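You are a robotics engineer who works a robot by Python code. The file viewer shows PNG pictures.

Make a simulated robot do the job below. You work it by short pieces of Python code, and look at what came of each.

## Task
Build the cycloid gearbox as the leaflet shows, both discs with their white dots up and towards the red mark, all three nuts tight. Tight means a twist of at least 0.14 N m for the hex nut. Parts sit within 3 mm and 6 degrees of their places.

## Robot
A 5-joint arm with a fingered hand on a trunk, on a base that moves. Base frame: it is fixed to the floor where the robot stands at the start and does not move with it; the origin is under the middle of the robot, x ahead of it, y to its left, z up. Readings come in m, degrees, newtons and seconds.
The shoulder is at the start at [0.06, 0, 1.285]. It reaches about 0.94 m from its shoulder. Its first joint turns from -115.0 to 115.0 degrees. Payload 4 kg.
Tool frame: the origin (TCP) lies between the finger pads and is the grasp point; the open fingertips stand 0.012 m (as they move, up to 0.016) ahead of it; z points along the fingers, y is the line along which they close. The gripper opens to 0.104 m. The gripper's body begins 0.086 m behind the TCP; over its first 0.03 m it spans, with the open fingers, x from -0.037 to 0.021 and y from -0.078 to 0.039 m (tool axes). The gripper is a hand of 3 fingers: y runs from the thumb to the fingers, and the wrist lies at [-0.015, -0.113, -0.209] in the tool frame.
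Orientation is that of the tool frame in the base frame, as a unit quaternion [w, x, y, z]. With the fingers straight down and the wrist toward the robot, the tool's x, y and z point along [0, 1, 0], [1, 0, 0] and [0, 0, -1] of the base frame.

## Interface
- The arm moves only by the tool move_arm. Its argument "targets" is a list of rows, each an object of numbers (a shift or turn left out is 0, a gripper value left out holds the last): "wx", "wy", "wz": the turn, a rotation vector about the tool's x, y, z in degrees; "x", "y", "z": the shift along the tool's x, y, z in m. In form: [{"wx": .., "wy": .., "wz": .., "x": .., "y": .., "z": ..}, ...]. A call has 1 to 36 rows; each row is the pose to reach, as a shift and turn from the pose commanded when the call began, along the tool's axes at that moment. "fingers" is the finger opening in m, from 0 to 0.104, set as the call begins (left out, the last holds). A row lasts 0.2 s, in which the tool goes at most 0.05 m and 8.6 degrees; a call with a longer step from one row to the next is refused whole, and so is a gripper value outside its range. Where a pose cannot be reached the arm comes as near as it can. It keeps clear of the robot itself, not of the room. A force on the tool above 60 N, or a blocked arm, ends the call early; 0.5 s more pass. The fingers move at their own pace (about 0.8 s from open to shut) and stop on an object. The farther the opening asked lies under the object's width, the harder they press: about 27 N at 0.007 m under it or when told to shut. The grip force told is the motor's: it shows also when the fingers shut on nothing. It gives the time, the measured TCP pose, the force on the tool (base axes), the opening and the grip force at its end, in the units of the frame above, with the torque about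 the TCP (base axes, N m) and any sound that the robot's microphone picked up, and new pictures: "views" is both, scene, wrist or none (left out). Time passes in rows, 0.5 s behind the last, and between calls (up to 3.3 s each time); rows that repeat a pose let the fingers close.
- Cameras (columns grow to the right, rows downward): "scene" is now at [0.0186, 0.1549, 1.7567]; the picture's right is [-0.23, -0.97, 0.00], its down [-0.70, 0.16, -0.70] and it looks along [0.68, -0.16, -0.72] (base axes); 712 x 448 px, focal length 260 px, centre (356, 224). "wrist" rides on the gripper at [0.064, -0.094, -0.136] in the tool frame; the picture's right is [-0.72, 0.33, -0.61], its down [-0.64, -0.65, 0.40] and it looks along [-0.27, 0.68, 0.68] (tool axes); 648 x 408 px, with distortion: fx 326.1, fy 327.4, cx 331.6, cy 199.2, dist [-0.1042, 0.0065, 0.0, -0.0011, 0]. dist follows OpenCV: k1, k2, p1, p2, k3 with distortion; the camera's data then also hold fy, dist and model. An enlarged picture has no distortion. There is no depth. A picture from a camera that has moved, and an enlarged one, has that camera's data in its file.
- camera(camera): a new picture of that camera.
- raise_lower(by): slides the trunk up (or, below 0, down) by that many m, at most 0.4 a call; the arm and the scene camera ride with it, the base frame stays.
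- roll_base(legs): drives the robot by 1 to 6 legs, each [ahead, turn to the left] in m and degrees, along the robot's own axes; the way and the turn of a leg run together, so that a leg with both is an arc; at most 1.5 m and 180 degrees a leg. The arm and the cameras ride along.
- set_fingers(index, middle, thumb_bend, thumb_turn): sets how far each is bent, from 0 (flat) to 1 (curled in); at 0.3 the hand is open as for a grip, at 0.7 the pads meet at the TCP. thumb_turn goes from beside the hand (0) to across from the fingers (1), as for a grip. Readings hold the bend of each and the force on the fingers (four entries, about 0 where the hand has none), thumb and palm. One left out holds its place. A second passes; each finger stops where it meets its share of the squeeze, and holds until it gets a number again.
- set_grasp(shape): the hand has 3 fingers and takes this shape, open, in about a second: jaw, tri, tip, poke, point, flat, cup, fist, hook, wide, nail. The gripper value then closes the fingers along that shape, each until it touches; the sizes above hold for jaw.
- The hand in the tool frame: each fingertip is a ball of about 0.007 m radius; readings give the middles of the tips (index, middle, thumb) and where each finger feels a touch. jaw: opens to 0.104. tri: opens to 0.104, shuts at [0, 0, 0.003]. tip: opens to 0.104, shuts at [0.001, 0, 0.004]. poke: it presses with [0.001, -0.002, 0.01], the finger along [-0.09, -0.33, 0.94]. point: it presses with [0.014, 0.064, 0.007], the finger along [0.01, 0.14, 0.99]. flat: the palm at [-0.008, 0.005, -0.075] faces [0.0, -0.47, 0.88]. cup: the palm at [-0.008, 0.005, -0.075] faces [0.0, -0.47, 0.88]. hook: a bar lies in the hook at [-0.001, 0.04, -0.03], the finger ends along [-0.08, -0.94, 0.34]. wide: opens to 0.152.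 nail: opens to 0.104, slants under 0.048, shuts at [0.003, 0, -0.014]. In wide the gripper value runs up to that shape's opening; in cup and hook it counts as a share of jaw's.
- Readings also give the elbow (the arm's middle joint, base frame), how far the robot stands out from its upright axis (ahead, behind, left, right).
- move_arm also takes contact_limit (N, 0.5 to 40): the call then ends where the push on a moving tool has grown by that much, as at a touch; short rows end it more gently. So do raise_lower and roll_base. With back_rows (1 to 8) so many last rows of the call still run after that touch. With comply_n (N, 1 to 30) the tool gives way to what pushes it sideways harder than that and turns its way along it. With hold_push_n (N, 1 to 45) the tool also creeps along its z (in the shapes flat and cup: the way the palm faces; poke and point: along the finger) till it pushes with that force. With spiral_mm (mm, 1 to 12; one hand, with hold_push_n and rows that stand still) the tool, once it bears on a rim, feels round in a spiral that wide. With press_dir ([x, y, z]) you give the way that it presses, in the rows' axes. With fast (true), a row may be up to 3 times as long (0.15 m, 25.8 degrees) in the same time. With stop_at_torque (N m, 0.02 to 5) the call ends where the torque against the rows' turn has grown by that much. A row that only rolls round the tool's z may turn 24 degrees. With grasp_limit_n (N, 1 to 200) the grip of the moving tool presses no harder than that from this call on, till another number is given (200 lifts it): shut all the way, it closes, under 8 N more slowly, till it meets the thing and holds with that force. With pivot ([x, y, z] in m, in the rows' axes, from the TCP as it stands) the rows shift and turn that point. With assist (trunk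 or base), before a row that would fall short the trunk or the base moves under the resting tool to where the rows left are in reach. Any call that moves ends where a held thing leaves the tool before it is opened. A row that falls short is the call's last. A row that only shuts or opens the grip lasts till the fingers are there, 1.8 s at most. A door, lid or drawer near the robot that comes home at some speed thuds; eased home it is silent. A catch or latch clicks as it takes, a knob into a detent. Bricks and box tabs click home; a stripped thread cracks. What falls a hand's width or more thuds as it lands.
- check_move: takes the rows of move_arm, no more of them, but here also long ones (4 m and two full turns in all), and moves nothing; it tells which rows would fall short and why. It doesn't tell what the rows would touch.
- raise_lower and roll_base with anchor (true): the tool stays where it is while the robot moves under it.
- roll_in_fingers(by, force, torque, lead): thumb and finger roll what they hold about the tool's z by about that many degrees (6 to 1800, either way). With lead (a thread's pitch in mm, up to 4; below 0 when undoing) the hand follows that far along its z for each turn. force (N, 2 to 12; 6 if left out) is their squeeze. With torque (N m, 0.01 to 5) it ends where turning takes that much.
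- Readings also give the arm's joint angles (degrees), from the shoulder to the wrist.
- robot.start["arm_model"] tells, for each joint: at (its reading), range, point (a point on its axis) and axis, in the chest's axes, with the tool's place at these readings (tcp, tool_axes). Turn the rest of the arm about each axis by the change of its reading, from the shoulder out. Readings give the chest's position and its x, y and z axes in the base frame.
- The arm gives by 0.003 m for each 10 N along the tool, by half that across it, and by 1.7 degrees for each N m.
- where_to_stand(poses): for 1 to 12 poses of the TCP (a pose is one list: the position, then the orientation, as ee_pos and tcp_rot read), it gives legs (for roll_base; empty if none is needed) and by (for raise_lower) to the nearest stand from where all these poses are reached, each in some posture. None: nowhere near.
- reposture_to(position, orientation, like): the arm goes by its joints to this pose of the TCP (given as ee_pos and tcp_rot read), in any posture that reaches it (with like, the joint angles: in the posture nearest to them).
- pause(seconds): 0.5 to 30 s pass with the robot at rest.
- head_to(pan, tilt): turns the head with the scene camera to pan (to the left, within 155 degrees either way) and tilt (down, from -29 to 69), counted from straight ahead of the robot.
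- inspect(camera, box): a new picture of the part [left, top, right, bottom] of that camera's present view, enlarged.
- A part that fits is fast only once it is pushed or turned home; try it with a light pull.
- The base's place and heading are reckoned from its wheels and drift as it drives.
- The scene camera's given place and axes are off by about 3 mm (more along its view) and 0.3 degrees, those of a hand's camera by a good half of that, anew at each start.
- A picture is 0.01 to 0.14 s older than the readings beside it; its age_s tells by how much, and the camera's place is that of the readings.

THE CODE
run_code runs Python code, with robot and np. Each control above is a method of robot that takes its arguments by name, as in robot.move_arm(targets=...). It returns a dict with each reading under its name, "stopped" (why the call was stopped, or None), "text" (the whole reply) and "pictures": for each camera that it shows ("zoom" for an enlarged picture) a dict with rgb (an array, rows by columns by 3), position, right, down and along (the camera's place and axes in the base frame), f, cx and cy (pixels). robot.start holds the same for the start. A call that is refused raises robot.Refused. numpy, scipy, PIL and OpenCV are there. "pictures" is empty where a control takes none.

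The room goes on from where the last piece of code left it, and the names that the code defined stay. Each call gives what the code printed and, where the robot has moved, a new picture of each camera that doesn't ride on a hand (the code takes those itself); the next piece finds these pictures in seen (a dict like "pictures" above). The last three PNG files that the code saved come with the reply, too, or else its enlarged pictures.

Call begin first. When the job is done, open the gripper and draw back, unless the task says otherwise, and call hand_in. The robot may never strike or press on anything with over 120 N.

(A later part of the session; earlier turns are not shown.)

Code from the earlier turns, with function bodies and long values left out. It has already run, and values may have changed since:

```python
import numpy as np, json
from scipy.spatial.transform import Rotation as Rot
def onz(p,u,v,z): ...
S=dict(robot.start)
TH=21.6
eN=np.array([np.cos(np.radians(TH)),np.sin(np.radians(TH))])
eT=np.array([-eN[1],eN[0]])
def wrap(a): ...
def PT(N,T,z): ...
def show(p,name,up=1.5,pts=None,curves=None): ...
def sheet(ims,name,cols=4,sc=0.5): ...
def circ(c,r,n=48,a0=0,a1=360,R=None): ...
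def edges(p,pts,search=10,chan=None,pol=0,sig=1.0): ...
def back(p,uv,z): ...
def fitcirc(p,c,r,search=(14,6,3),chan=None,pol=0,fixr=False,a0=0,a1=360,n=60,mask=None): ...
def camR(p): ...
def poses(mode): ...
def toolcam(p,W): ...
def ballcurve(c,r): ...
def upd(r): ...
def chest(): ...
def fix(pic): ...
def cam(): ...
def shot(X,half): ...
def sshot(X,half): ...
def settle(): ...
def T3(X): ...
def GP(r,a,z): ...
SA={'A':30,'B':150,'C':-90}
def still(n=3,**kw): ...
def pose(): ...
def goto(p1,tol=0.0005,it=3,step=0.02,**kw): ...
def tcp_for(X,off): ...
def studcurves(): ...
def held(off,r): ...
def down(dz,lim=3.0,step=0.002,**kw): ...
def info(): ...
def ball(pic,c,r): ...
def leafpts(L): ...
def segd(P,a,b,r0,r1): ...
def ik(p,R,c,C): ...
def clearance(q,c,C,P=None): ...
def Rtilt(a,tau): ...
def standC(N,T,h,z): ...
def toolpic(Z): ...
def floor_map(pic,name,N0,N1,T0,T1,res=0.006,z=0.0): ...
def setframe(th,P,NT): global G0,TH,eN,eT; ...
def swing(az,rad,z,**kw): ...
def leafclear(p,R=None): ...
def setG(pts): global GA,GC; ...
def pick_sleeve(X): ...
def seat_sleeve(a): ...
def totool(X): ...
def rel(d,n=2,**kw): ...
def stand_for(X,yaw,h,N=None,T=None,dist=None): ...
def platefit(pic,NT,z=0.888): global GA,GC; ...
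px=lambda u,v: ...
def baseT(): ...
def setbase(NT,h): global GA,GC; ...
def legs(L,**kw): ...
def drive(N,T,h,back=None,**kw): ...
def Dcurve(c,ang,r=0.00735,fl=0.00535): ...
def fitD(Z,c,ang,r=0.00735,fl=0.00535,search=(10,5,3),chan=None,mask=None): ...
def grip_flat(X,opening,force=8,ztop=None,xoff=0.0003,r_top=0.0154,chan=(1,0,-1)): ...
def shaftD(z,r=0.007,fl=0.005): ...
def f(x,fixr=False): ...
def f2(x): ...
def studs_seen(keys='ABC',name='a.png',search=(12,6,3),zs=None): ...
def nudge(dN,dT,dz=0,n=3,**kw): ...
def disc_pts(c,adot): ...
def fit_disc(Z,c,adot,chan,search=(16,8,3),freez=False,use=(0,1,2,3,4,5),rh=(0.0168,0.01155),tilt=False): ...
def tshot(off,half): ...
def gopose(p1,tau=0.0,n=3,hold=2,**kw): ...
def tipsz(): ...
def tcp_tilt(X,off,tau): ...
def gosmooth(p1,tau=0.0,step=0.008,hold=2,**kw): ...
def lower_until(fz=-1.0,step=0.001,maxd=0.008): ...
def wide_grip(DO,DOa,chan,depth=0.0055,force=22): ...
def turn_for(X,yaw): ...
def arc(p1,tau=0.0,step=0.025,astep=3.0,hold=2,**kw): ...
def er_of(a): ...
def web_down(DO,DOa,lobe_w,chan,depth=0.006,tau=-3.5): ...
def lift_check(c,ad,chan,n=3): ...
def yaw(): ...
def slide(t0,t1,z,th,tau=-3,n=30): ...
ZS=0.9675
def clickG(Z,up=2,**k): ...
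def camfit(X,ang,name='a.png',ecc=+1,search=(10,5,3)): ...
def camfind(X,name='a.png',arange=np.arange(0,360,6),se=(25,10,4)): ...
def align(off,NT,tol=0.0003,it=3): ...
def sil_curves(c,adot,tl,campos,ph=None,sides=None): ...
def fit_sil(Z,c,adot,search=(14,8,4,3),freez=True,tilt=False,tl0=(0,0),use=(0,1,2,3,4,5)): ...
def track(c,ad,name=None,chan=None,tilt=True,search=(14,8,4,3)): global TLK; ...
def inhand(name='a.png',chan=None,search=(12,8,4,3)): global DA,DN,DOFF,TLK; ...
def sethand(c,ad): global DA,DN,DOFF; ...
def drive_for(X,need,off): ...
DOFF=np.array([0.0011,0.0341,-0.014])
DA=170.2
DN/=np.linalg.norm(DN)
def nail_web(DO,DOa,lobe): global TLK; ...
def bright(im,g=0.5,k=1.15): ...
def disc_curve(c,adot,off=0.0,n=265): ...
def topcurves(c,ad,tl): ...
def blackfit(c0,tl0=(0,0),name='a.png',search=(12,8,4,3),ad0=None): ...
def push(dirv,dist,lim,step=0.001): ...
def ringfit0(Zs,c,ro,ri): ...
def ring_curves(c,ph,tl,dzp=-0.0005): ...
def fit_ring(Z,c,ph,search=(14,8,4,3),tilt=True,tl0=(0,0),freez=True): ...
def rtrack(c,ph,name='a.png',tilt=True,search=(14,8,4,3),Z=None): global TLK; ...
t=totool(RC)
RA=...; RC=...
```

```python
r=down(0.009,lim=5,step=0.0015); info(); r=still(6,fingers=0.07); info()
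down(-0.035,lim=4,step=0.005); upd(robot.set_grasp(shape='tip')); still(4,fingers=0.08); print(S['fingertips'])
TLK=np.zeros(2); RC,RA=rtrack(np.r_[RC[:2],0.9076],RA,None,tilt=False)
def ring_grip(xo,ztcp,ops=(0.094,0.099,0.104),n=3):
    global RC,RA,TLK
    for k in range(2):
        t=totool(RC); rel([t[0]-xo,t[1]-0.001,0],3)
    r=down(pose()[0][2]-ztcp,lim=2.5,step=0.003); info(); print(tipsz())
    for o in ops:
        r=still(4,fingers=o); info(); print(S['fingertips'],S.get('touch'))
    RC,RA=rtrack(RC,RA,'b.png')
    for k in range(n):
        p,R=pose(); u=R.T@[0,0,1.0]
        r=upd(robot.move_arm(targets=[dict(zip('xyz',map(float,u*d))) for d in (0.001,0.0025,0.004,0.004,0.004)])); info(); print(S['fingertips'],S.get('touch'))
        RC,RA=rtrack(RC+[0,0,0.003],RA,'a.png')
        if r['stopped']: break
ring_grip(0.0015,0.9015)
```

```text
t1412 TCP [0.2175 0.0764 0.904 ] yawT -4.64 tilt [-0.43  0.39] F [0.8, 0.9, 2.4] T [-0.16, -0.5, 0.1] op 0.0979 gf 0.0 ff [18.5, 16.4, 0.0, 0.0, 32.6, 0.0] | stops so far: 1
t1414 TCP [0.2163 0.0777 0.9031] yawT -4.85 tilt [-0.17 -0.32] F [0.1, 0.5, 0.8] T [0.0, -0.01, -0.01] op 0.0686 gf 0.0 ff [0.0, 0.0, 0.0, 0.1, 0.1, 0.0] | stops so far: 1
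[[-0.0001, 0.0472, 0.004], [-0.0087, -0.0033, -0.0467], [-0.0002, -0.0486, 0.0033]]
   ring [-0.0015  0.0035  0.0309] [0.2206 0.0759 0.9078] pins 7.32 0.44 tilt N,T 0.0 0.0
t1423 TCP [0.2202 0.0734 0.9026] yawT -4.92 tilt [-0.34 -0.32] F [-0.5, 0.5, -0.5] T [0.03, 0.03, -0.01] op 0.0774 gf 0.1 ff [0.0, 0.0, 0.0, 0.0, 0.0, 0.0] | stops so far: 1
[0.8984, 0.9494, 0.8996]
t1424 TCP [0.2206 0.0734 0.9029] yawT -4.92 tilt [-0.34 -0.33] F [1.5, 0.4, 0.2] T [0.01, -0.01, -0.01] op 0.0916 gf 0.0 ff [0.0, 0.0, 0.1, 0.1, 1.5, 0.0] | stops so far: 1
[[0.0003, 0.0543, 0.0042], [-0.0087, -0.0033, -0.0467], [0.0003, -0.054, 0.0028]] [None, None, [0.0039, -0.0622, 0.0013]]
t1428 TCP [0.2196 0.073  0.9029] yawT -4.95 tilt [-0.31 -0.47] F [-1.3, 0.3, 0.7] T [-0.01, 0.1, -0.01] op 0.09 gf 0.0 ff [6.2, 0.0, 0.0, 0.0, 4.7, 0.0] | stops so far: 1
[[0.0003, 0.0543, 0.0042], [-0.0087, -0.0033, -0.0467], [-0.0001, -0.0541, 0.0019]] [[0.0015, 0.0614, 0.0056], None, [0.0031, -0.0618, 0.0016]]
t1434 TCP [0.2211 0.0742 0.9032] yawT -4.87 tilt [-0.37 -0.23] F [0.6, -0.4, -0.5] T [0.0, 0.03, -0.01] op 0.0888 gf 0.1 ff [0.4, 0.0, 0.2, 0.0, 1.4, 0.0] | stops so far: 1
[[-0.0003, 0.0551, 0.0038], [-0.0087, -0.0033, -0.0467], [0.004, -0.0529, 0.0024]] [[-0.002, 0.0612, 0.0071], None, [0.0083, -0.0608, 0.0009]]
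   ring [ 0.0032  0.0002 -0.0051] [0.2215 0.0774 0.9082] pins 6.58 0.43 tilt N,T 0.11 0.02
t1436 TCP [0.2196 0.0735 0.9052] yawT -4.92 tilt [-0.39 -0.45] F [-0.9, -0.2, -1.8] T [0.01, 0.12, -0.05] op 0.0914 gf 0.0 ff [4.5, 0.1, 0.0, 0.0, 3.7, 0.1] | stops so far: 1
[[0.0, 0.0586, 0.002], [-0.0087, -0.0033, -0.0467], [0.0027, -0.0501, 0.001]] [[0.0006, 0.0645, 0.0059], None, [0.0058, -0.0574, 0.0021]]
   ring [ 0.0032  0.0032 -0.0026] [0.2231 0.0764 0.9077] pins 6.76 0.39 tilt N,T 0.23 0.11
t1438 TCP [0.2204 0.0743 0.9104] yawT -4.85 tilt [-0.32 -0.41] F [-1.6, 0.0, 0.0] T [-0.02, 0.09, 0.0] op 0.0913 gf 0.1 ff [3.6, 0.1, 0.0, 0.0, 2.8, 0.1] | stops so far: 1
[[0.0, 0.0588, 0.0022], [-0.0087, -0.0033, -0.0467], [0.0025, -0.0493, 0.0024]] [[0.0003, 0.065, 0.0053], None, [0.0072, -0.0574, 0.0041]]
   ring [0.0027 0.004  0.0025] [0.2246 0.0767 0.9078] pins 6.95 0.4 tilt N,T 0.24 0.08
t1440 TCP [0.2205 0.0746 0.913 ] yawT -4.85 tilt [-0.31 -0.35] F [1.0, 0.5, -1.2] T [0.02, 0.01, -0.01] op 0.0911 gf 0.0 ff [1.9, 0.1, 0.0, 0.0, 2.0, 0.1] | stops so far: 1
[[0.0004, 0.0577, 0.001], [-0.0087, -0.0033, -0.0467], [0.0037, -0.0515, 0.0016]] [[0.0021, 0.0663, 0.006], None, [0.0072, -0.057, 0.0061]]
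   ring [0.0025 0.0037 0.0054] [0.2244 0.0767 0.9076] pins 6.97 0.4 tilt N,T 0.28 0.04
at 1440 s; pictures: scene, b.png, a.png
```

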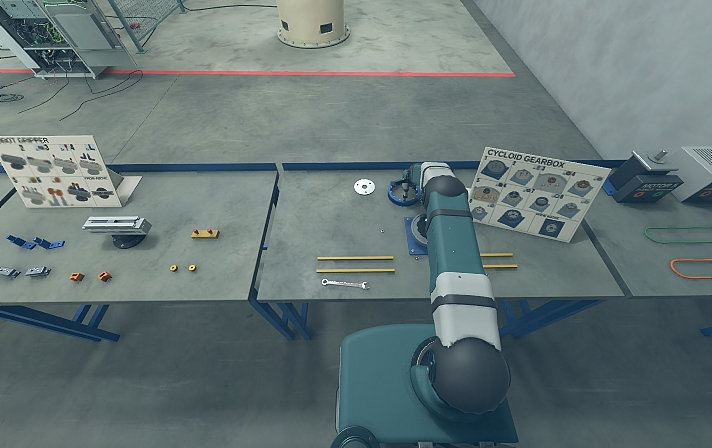

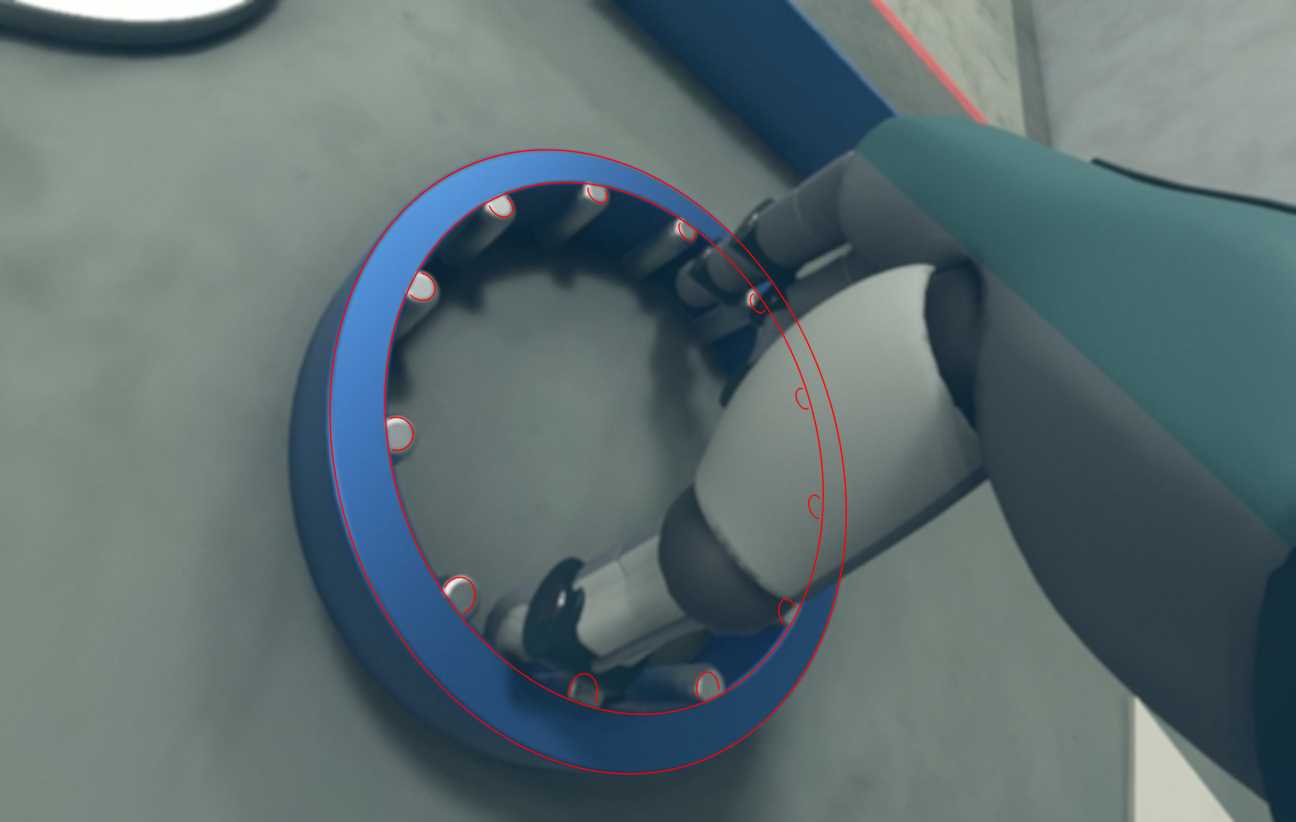

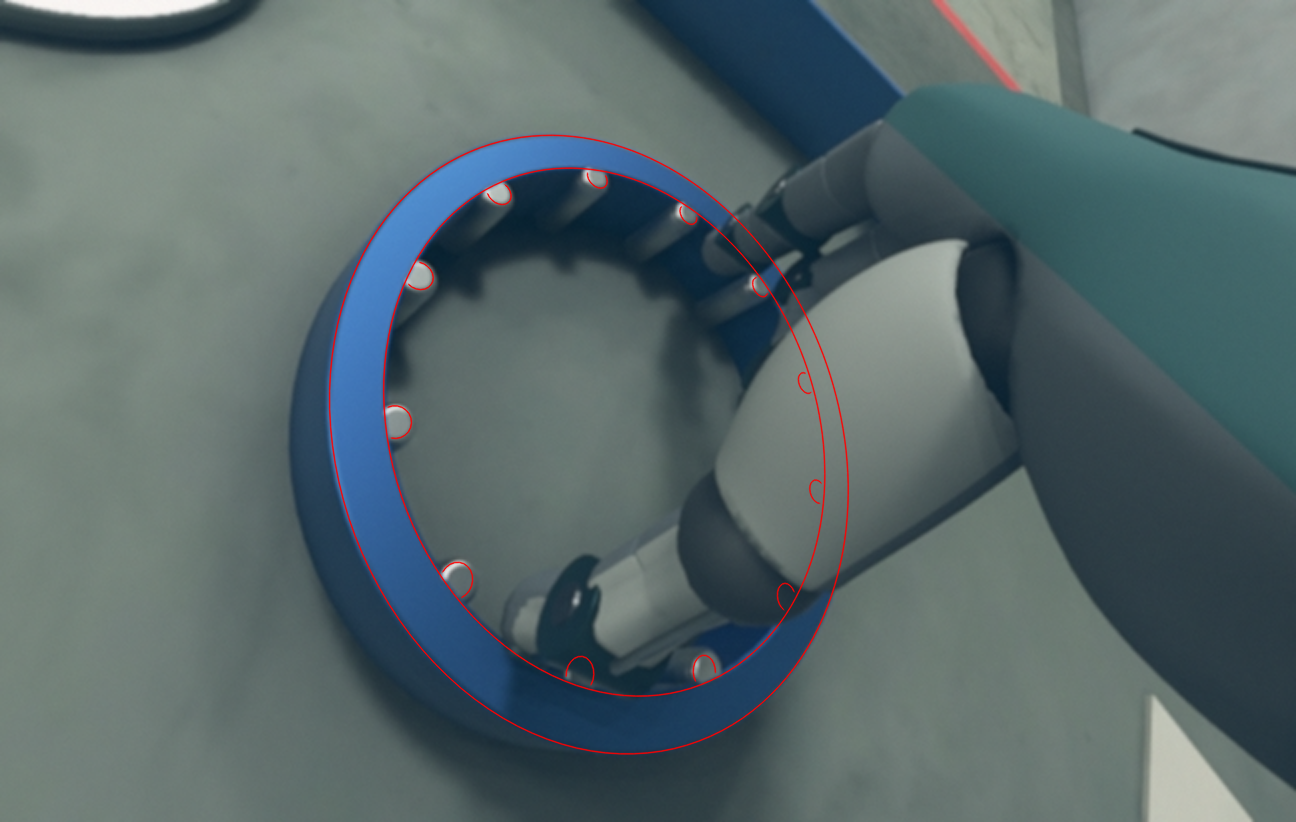

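```python
print(S['bend']); still(4,fingers=0.08); print(S['bend'])
for k in range(2):
    t=totool(RC); rel([t[0]-0.003,t[1]-0.002,0],3)
r=down(pose()[0][2]-0.9005,lim=2.5,step=0.003); info(); print(tipsz())
for b in (0.33,0.30,0.28,0.26):
    r=upd(robot.set_fingers(index=b,thumb_bend=b)); info(); print(S['bend'],S['fingertips'],S.get('touch'))
    if S['finger forces'][0]>18: break
RC,RA=rtrack(RC,RA,'b.png')
```

```text
[0.3, 0.93, 0.38, 0.97]
[0.39, 0.93, 0.39, 0.99]
t1447 TCP [0.2221 0.0738 0.9001] yawT -4.85 tilt [-0.37 -0.18] F [0.1, 0.4, -0.2] T [0.01, -0.02, -0.01] op 0.0804 gf 0.1 ff [0.1, 0.0, 0.0, 0.0, 0.1, 0.0] | stops so far: 1
[0.8955, 0.9468, 0.8968]
t1448 TCP [0.222  0.0733 0.9001] yawT -4.92 tilt [-0.39 -0.27] F [-1.1, -0.5, 0.4] T [0.02, 0.01, 0.0] op 0.091 gf 0.1 ff [1.5, 0.1, 0.1, 0.0, 0.1, 0.0] | stops so far: 1
[0.33, 0.93, 0.36, 0.98] [[0.0059, 0.054, 0.0033], [-0.0087, -0.0033, -0.0467], [-0.0001, -0.0518, 0.0028]] [[0.0049, 0.0608, 0.0081], None, None]
t1449 TCP [0.2233 0.0735 0.8999] yawT -4.98 tilt [-0.28  0.2 ] F [1.4, -1.9, 1.2] T [0.0, -0.18, 0.02] op 0.0935 gf 10.4 ff [9.4, 0.1, 0.0, 0.0, 10.9, 0.0] | stops so far: 1
[0.33, 0.93, 0.32, 0.98] [[0.0075, 0.0528, 0.0049], [-0.0087, -0.0033, -0.0467], [-0.0015, -0.0553, 0.0026]] [[0.0072, 0.0602, 0.0077], None, [0.0018, -0.0631, 0.0016]]
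t1451 TCP [0.2227 0.0741 0.8996] yawT -4.99 tilt [-0.24  0.15] F [1.6, -0.3, 0.2] T [0.02, -0.05, 0.03] op 0.0932 gf 1.4 ff [1.2, 0.0, 0.1, 0.1, 2.7, 0.0] | stops so far: 1
[0.35, 0.93, 0.32, 0.99] [[0.0068, 0.0524, 0.0052], [-0.0087, -0.0033, -0.0467], [-0.0046, -0.0558, 0.0021]] [[0.0098, 0.0593, 0.0032], None, [-0.0015, -0.0644, 0.0087]]
t1452 TCP [0.2214 0.0746 0.8984] yawT -4.80 tilt [-0.36 -0.3 ] F [-0.8, -1.5, -0.2] T [0.0, 0.05, 0.04] op 0.0937 gf 10.1 ff [10.5, 0.1, 0.0, 0.0, 9.0, 0.0] | stops so far: 1
[0.35, 0.93, 0.32, 0.99] [[0.0068, 0.0496, 0.0053], [-0.0087, -0.0033, -0.0467], [-0.0049, -0.0577, 0.002]] [[0.0083, 0.0564, 0.0032], None, [-0.0016, -0.0655, 0.0072]]
   ring [-0.0002 -0.0047 -0.0091] [0.2168 0.0749 0.9074] pins 12.51 0.55 tilt N,T -0.1 0.11
at 1452 s; pictures: scene, b.png
```

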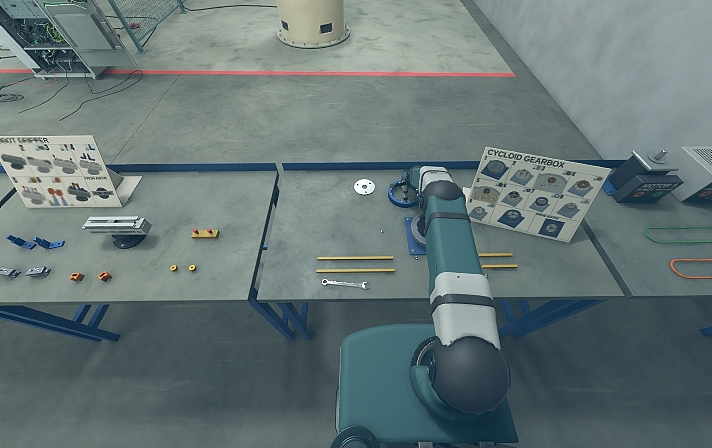

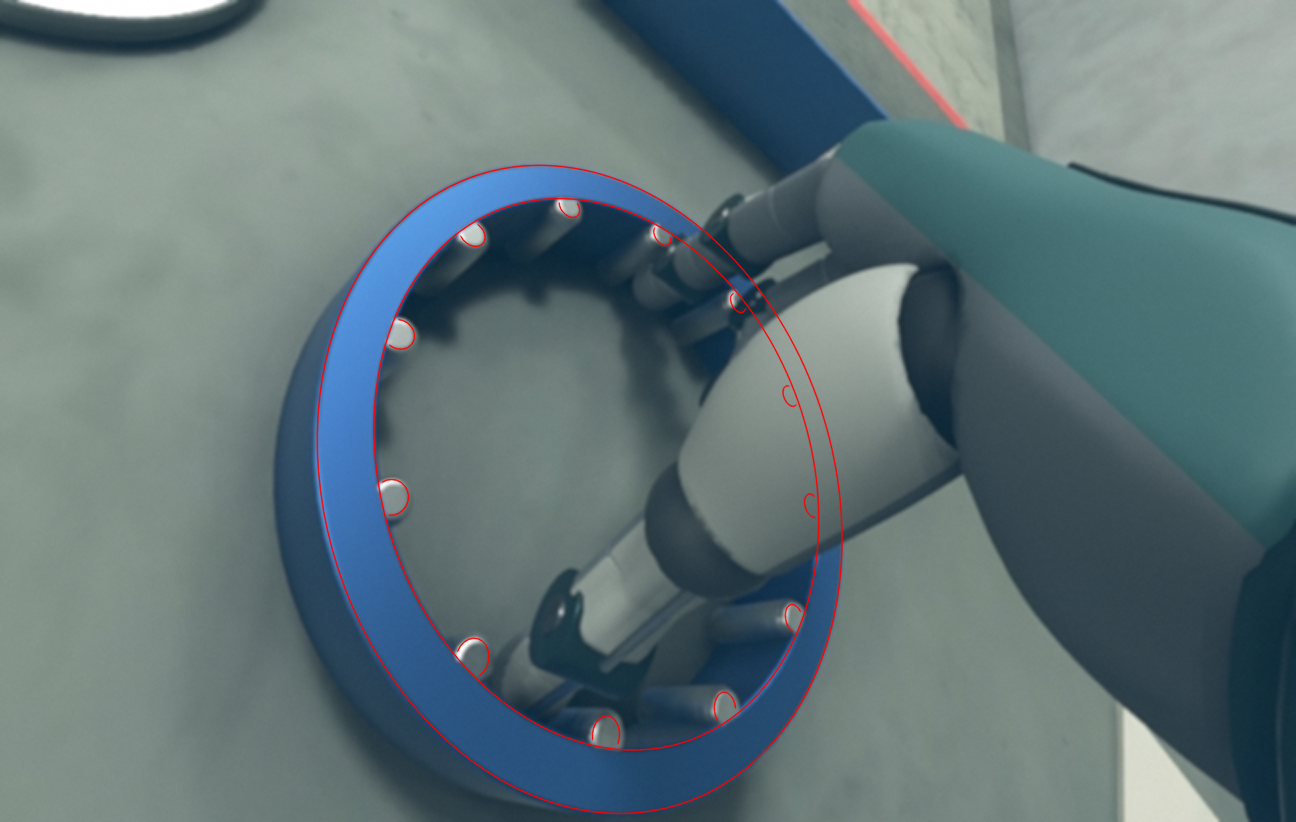

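```python
def ring_lift(n):
    global RC,RA
    for k in range(n):
        p,R=pose(); u=R.T@[0,0,1.0]
        r=upd(robot.move_arm(targets=[dict(zip('xyz',map(float,u*d))) for d in (0.001,0.0025,0.004,0.004,0.004)])); info(); print(S['fingertips'],S.get('touch'))
        RC,RA=rtrack(RC+[0,0,0.003],RA,'a.png')
        if r['stopped']: break
ring_lift(3)
```

```text
t1453 TCP [0.2221 0.0737 0.9012] yawT -4.82 tilt [-0.37 -0.25] F [0.0, -0.9, -2.6] T [-0.01, 0.01, -0.01] op 0.0937 gf 9.3 ff [9.8, 0.0, 0.0, 0.1, 9.6, 0.0] | stops so far: 1
[[0.0063, 0.0512, 0.0042], [-0.0087, -0.0033, -0.0467], [-0.0035, -0.0563, 0.0026]] [[0.0093, 0.0584, 0.003], None, [0.0002, -0.0654, 0.0074]]
   ring [ 0.0003 -0.0034 -0.0088] [0.2188 0.0744 0.91  ] pins 12.5 0.54 tilt N,T 1.66 -0.36
t1454 TCP [0.2221 0.0753 0.9078] yawT -4.81 tilt [-0.31 -0.22] F [-0.8, 0.6, -5.0] T [-0.05, -0.04, 0.0] op 0.0937 gf 10.0 ff [10.3, 0.0, 0.0, 0.1, 9.6, 0.0] | stops so far: 1
[[0.0063, 0.0512, 0.0042], [-0.0087, -0.0033, -0.0467], [-0.0035, -0.0563, 0.0026]] [[0.009, 0.0573, 0.002], None, [0.0, -0.0646, 0.0064]]
   ring [-0.0004 -0.0031 -0.008 ] [0.219  0.0752 0.9158] pins 13.52 0.69 tilt N,T 6.48 0.01
t1455 TCP [0.2227 0.0736 0.9117] yawT -4.82 tilt [-0.34 -0.23] F [0.1, -0.2, -5.3] T [0.04, -0.02, 0.0] op 0.0937 gf 9.8 ff [10.4, 0.0, 0.0, 0.0, 9.6, 0.1] | stops so far: 1
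[[0.0063, 0.0512, 0.0042], [-0.0087, -0.0033, -0.0467], [-0.0035, -0.0563, 0.0026]] [[0.0091, 0.0572, 0.0017], None, [-0.0001, -0.0656, 0.0071]]
   ring [-0.0003 -0.0031 -0.008 ] [0.2195 0.0736 0.9197] pins 13.43 0.72 tilt N,T 6.48 -0.02
at 1455 s; pictures: scene, a.png
```

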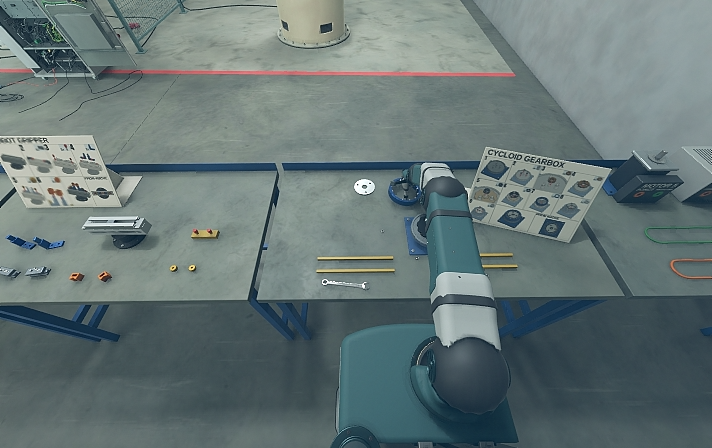

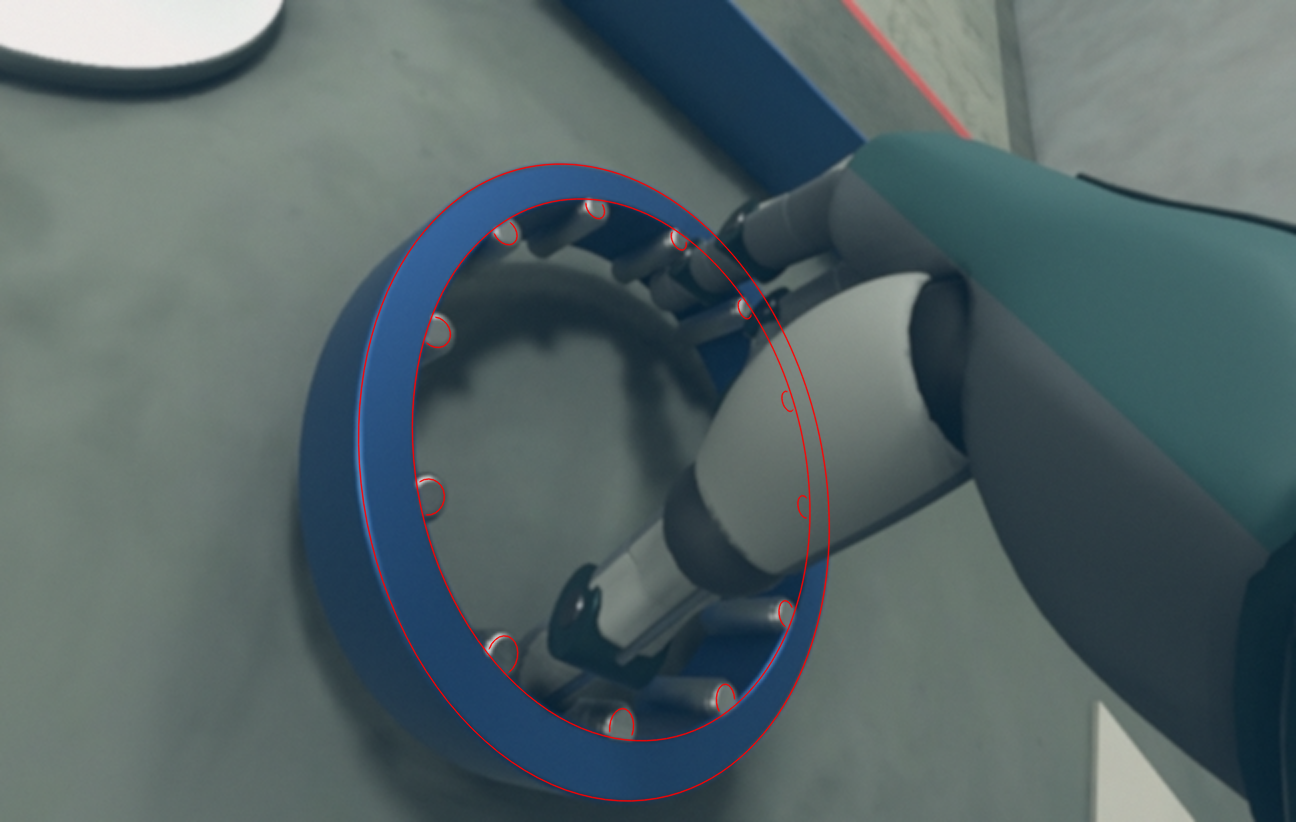

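```python
def ring_regrip(xo,yo=-0.002,dz=0.0125):
    global RC,RA,TLK
    if dz: r=down(dz,lim=7,step=0.0015); info()
    r=upd(robot.set_fingers(index=0.39,thumb_bend=0.39)); info(); print(S['fingertips'])
    TLK=np.zeros(2); RC,RA=rtrack(np.r_[RC[:2],0.9076],RA,None,tilt=False)
    for k in range(2):
        t=totool(RC); rel([t[0]-xo,t[1]-yo,pose()[0][2]-0.9005],3)
    for b in (0.33,0.26):
        r=upd(robot.set_fingers(index=b,thumb_bend=b)); info(); print(S['bend'],S['fingertips'],S.get('touch'))
    RC,RA=rtrack(RC,RA,'b.png')
    if S['finger forces'][0]>7: ring_lift(3)
ring_regrip(0.0045)
```

```text
t1457 TCP [0.2214 0.0732 0.9   ] yawT -4.82 tilt [-0.37 -0.25] F [-0.6, -0.3, -5.2] T [-0.04, -0.04, -0.02] op 0.0937 gf 9.3 ff [9.5, 0.1, 0.0, 0.1, 9.4, 0.1] | stops so far: 1
t1458 TCP [0.2227 0.0739 0.9024] yawT -4.88 tilt [-0.31 -0.2 ] F [0.1, 1.3, 1.4] T [0.0, 0.02, -0.04] op 0.0927 gf 3.8 ff [3.5, 0.0, 0.0, 0.0, 3.3, 0.0] | stops so far: 1
[[0.0051, 0.0532, 0.0031], [-0.0087, -0.0033, -0.0467], [-0.0032, -0.0543, 0.0034]]
   ring [ 0.0009 -0.0014 -0.0059] [0.2215 0.0749 0.9083] pins 11.13 0.48 tilt N,T 0.0 0.0
t1462 TCP [0.2233 0.0709 0.8983] yawT -4.96 tilt [-0.41 -0.18] F [-1.6, 0.0, 0.6] T [-0.02, 0.07, -0.06] op 0.0937 gf 3.1 ff [4.4, 0.0, 0.1, 0.0, 3.1, 0.0] | stops so far: 1
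[0.38, 0.93, 0.34, 1.0] [[0.0048, 0.0475, 0.0055], [-0.0087, -0.0033, -0.0467], [-0.0069, -0.0596, 0.0009]] [[0.0061, 0.0553, 0.0028], None, [-0.0039, -0.0671, 0.0051]]
t1463 TCP [0.2246 0.0705 0.8994] yawT -4.96 tilt [-0.4   0.48] F [0.9, 0.7, 0.0] T [0.04, -0.37, 0.01] op 0.093 gf 13.5 ff [13.1, 0.0, 0.0, 0.0, 14.4, 0.0] | stops so far: 1
[0.37, 0.93, 0.22, 0.98] [[0.0052, 0.0472, 0.0053], [-0.0087, -0.0033, -0.0467], [0.0002, -0.0609, 0.0004]] [[0.0026, 0.0525, 0.0044], None, [0.0034, -0.0702, 0.0049]]
   ring [ 0.0031 -0.0076 -0.0097] [0.2172 0.0743 0.9091] pins 8.64 0.41 tilt N,T 0.04 1.02
t1464 TCP [0.2232 0.0713 0.902 ] yawT -4.90 tilt [-0.5  -0.21] F [-0.7, -1.7, -4.9] T [0.02, -0.07, 0.01] op 0.0929 gf 13.0 ff [13.0, 0.1, 0.0, 0.0, 13.0, 0.0] | stops so far: 1
[[0.0058, 0.046, 0.0057], [-0.0087, -0.0033, -0.0467], [0.0002, -0.0609, 0.0004]] [[0.0034, 0.0533, 0.0037], None, [0.0024, -0.0694, 0.0038]]
   ring [ 0.0031 -0.0083 -0.0097] [0.2153 0.0752 0.9116] pins 8.86 0.44 tilt N,T 0.08 2.1
t1466 TCP [0.2237 0.0701 0.9083] yawT -4.97 tilt [-0.5  -0.13] F [-0.1, 0.3, -4.5] T [0.01, -0.02, 0.01] op 0.0929 gf 12.9 ff [13.0, 0.1, 0.1, 0.0, 13.2, 0.0] | stops so far: 1
[[0.0058, 0.046, 0.0057], [-0.0087, -0.0033, -0.0467], [0.0002, -0.0609, 0.0004]] [[0.0026, 0.0525, 0.0045], None, [0.0036, -0.0705, 0.004]]
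   ring [ 0.0031 -0.0082 -0.0096] [0.2158 0.074  0.9179] pins 8.81 0.41 tilt N,T 0.1 2.0
t1467 TCP [0.2225 0.0701 0.9114] yawT -4.97 tilt [-0.51 -0.14] F [-0.2, -0.2, -4.3] T [0.01, -0.03, 0.0] op 0.0929 gf 13.7 ff [13.1, 0.0, 0.0, 0.1, 13.2, 0.0] | stops so far: 1
[[0.0058, 0.046, 0.0057], [-0.0087, -0.0033, -0.0467], [0.0002, -0.0609, 0.0004]] [[0.0018, 0.0535, 0.0042], None, [0.003, -0.0699, 0.0039]]
   ring [ 0.0031 -0.0083 -0.0096] [0.2146 0.074  0.921 ] pins 8.81 0.43 tilt N,T 0.1 1.99
at 1467 s; pictures: scene, b.png, a.png
```

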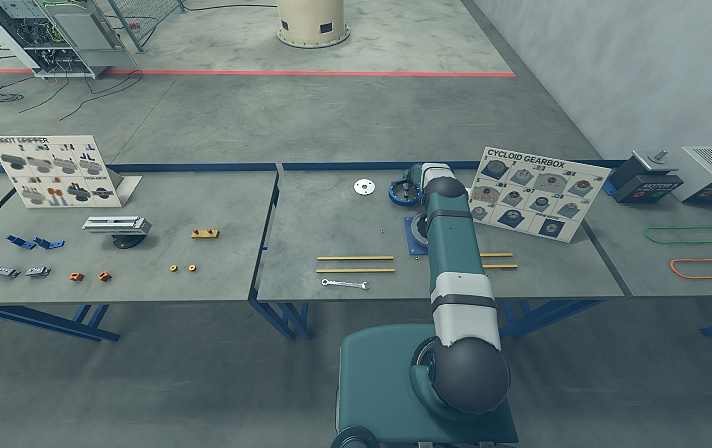

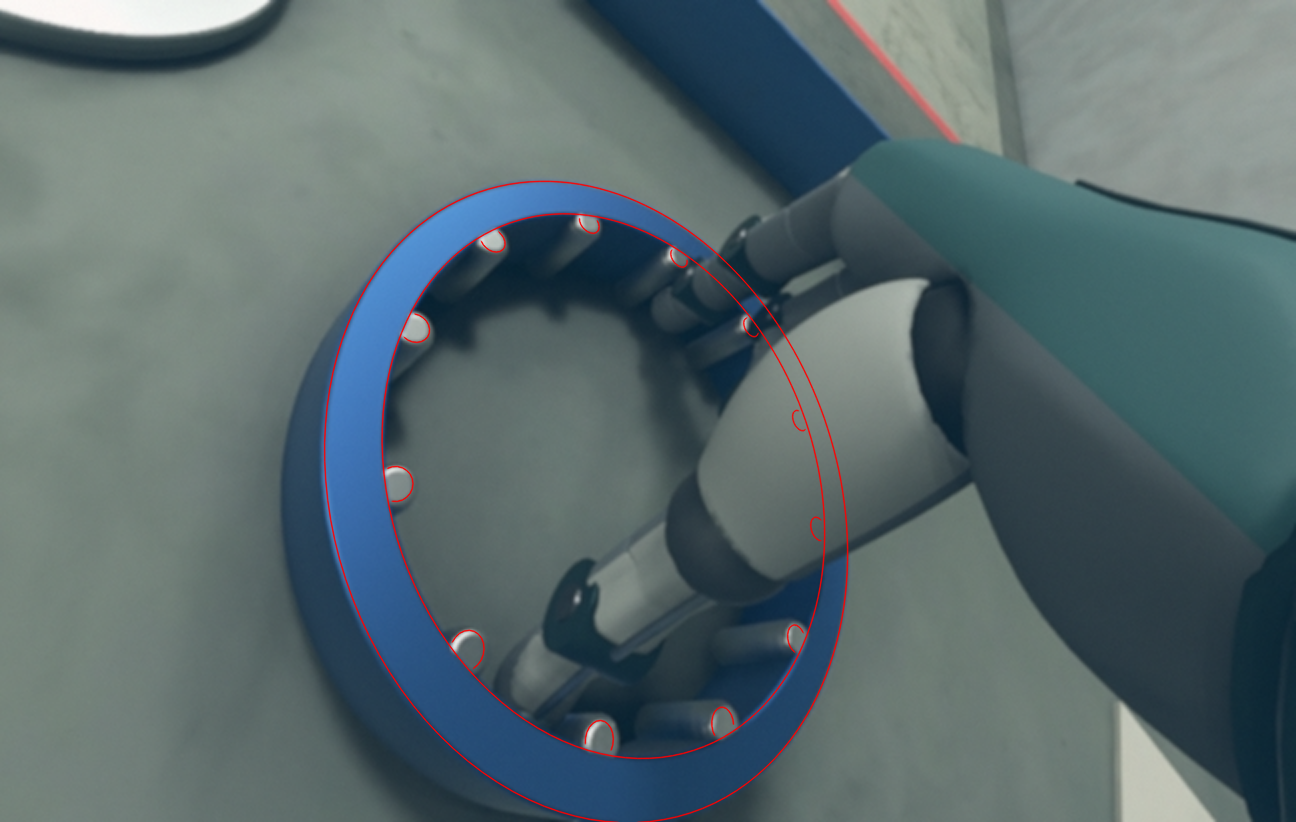

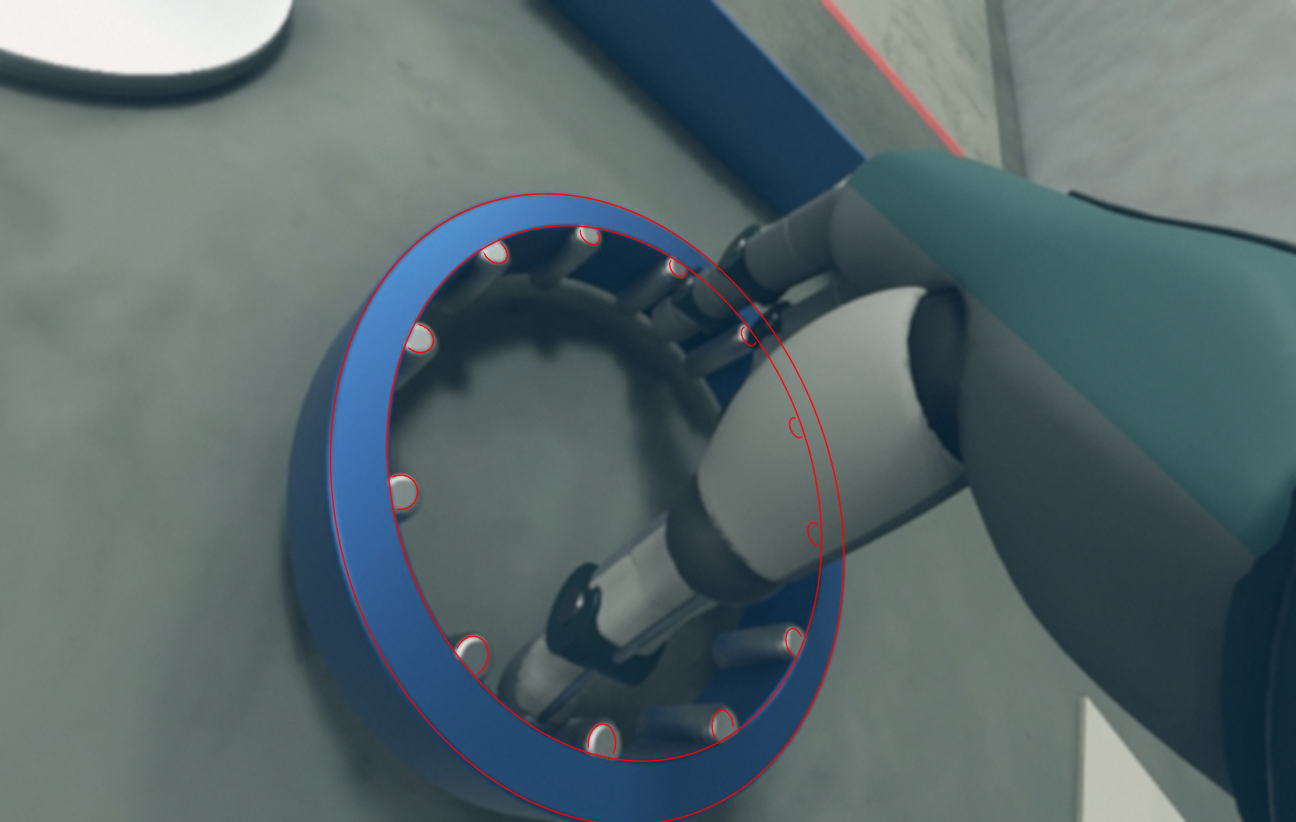

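```python
def rhand(name='a.png',search=(10,6,3)):
    global DOFF,DA,DN,TLK
    p,R=pose(); n=R@DN; TLK=np.degrees([-n[1],n[0]])
    Z=shot(p+R@DOFF,0.085); c,ad,e,cv,tl=fit_ring(Z,p+R@DOFF,yaw()+DA,search=search,tilt=True,tl0=TLK); TLK=tl
    DOFF=totool(c); DA=wrap(ad-yaw()); DN=R.T@Rot.from_rotvec(np.radians(np.r_[tl,0])).as_matrix()[:,2]
    print('  inhand',DOFF.round(4),'pins rel',round(DA,2),'| world',T3(c),'pins',round(wrap(ad-TH),2),'tilt about N,T',round(tl@eN,2),round(tl@eT,2),round(e,2),S['finger forces'])
    if name: show(Z,name,up=2,curves=cv)
    return c,ad,tl
sethand(RC,RA); TAU=-2.0
r=arc(tcp_tilt(PT(0.19,0.068,0.95),DOFF,TAU),TAU,step=0.006,hold=1); c,ad,tl=rhand(None)
good=lambda: not r['stopped'] and DOFF[2]<-0.006 and np.linalg.norm(TLK)<6
if good():
    r=arc(tcp_tilt(PT(0.15,0.055,1.003),DOFF,TAU),TAU,step=0.007,hold=1); c,ad,tl=rhand(None)
if good():
    r=arc(tcp_tilt(PT(0.0,0.0,1.005),DOFF,TAU),TAU,step=0.009); settle(); info(); c,ad,tl=rhand('a.png')
    Z=shot(PT(0,0,0.955),0.06); show(Z,'b.png',up=2,curves=[circ(GP(0.034,a,ZS),0.003) for a in SA.values()])
```

```text
inhand [ 0.003  -0.0082 -0.0094] pins rel 13.87 | world [0.1903 0.0692 0.9508] pins 7.69 tilt about N,T 0.61 -0.01 0.48 [13.1, 0.0, 0.0, 0.0, 13.1, 0.0]
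  inhand [ 0.003  -0.0082 -0.0092] pins rel 13.91 | world [0.149  0.0548 1.0015] pins 6.24 tilt about N,T 0.86 -0.42 0.46 [13.1, 0.0, 0.0, 0.1, 13.1, 0.0]
t1477 TCP [ 0.0079 -0.0043  0.9951] yawT -16.07 tilt [0.26 1.89] F [0.8, -0.5, -3.9] T [0.0, -0.09, 0.01] op 0.0929 gf 12.7 ff [13.1, 0.1, 0.0, 0.0, 13.1, 0.1] | stops so far: 1
  inhand [ 0.0029 -0.0082 -0.0088] pins rel 14.04 | world [5.0000e-04 8.0000e-04 1.0037e+00] pins -2.03 tilt about N,T 1.66 -0.45 0.74 [13.1, 0.1, 0.0, 0.0, 13.1, 0.1]
at 1477 s; pictures: scene, a.png, b.png
```

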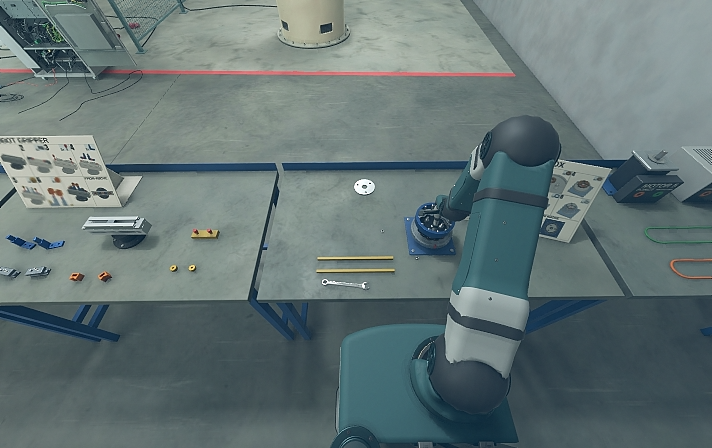

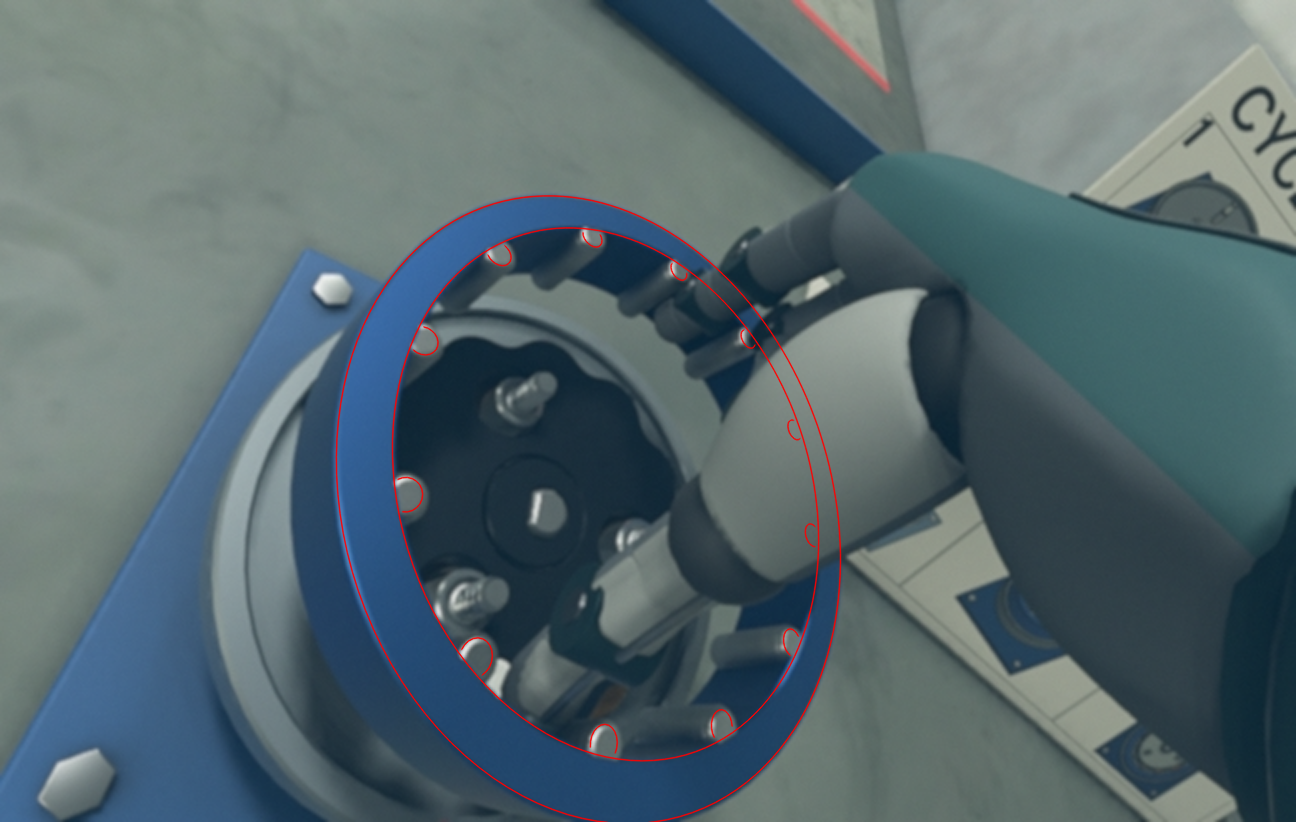

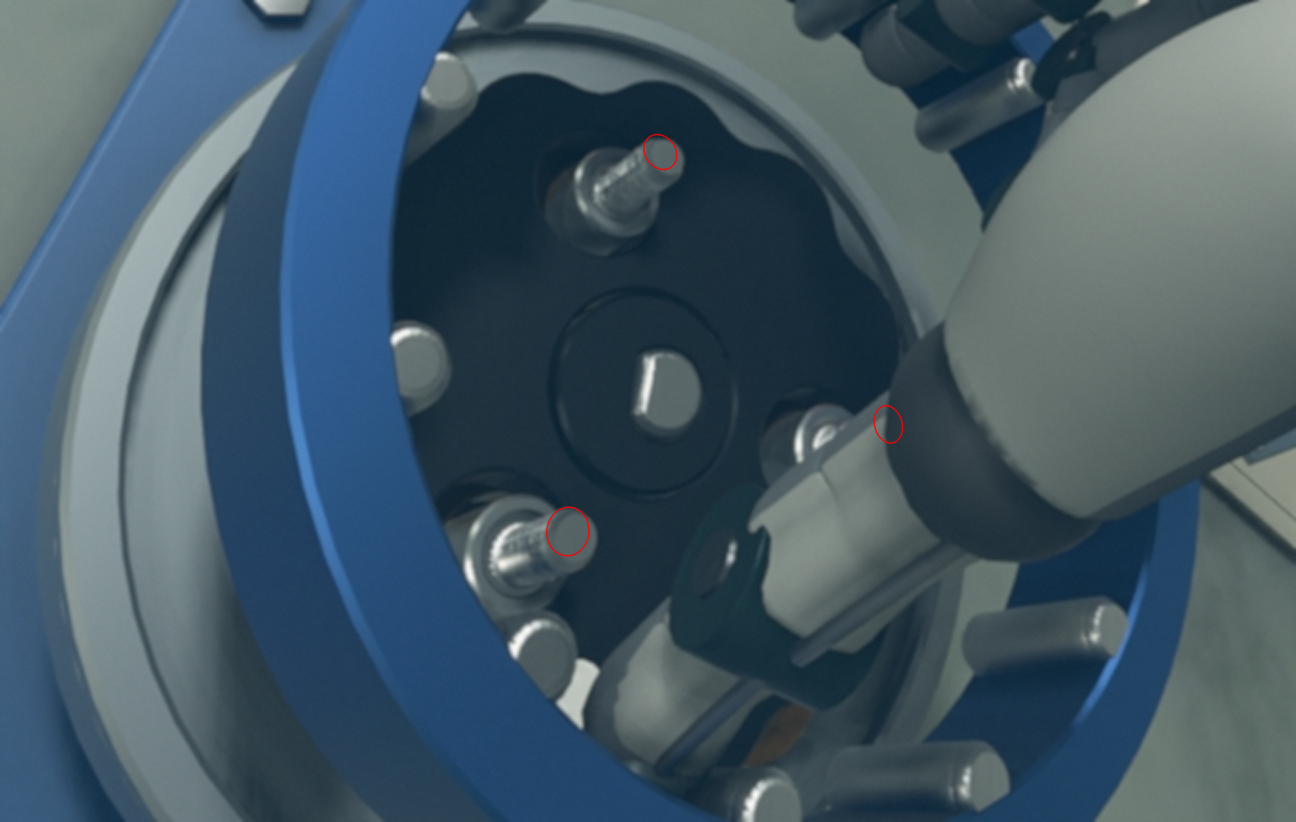

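```python
A_=onz(Z,667/2,156/2,ZS); B_=onz(Z,574/2,534/2,ZS); setG(dict(A=A_,B=B_))
o=studs_seen('AB','c.png',search=(5,3)); setG(o)
c,ad,tl=rhand(None)
BOFF=DOFF+0.026*(-DN); align(BOFF,(0,0),it=2)
r=down(0.024,lim=2.5,step=0.002); info(); c,ad,tl=rhand('a.png'); p,R=pose(); print('bottom',T3(p+R@(DOFF-0.026*DN)),tipsz())
```

```text
shift mm [-0.05 -1.08] dth -0.36 scale 0.9988
A dN,dT mm [-0.19 -0.03] res 0.061
B dN,dT mm [0.02 0.02] res 0.122
shift mm [-0.1  -0.02] dth -0.05 scale 0.9963
  inhand [ 0.0028 -0.0082 -0.0089] pins rel 14.04 | world [9.0000e-04 1.8000e-03 1.0037e+00] pins -1.62 tilt about N,T 1.69 -0.45 0.74 [13.1, 0.1, 0.0, 0.0, 13.1, 0.1]
aligned [-3.000e-04 -5.000e-04  9.792e-01]
t1482 TCP [ 0.0072 -0.007   0.9723] yawT -15.80 tilt [0.08 1.96] F [-0.7, 0.2, -4.2] T [-0.04, -0.02, -0.03] op 0.0929 gf 13.6 ff [13.1, 0.0, 0.0, 0.0, 13.1, 0.1] | stops so far: 1
  inhand [ 0.0028 -0.0082 -0.0089] pins rel 14.52 | world [-2.000e-04 -2.100e-03  9.809e-01] pins -1.27 tilt about N,T 1.96 -0.31 0.53 [13.1, 0.0, 0.0, 0.0, 13.1, 0.1]
bottom [-1.000e-04 -1.200e-03  9.549e-01] [0.9682, 1.0188, 0.9693]
at 1482 s; pictures: scene, c.png, a.png
```

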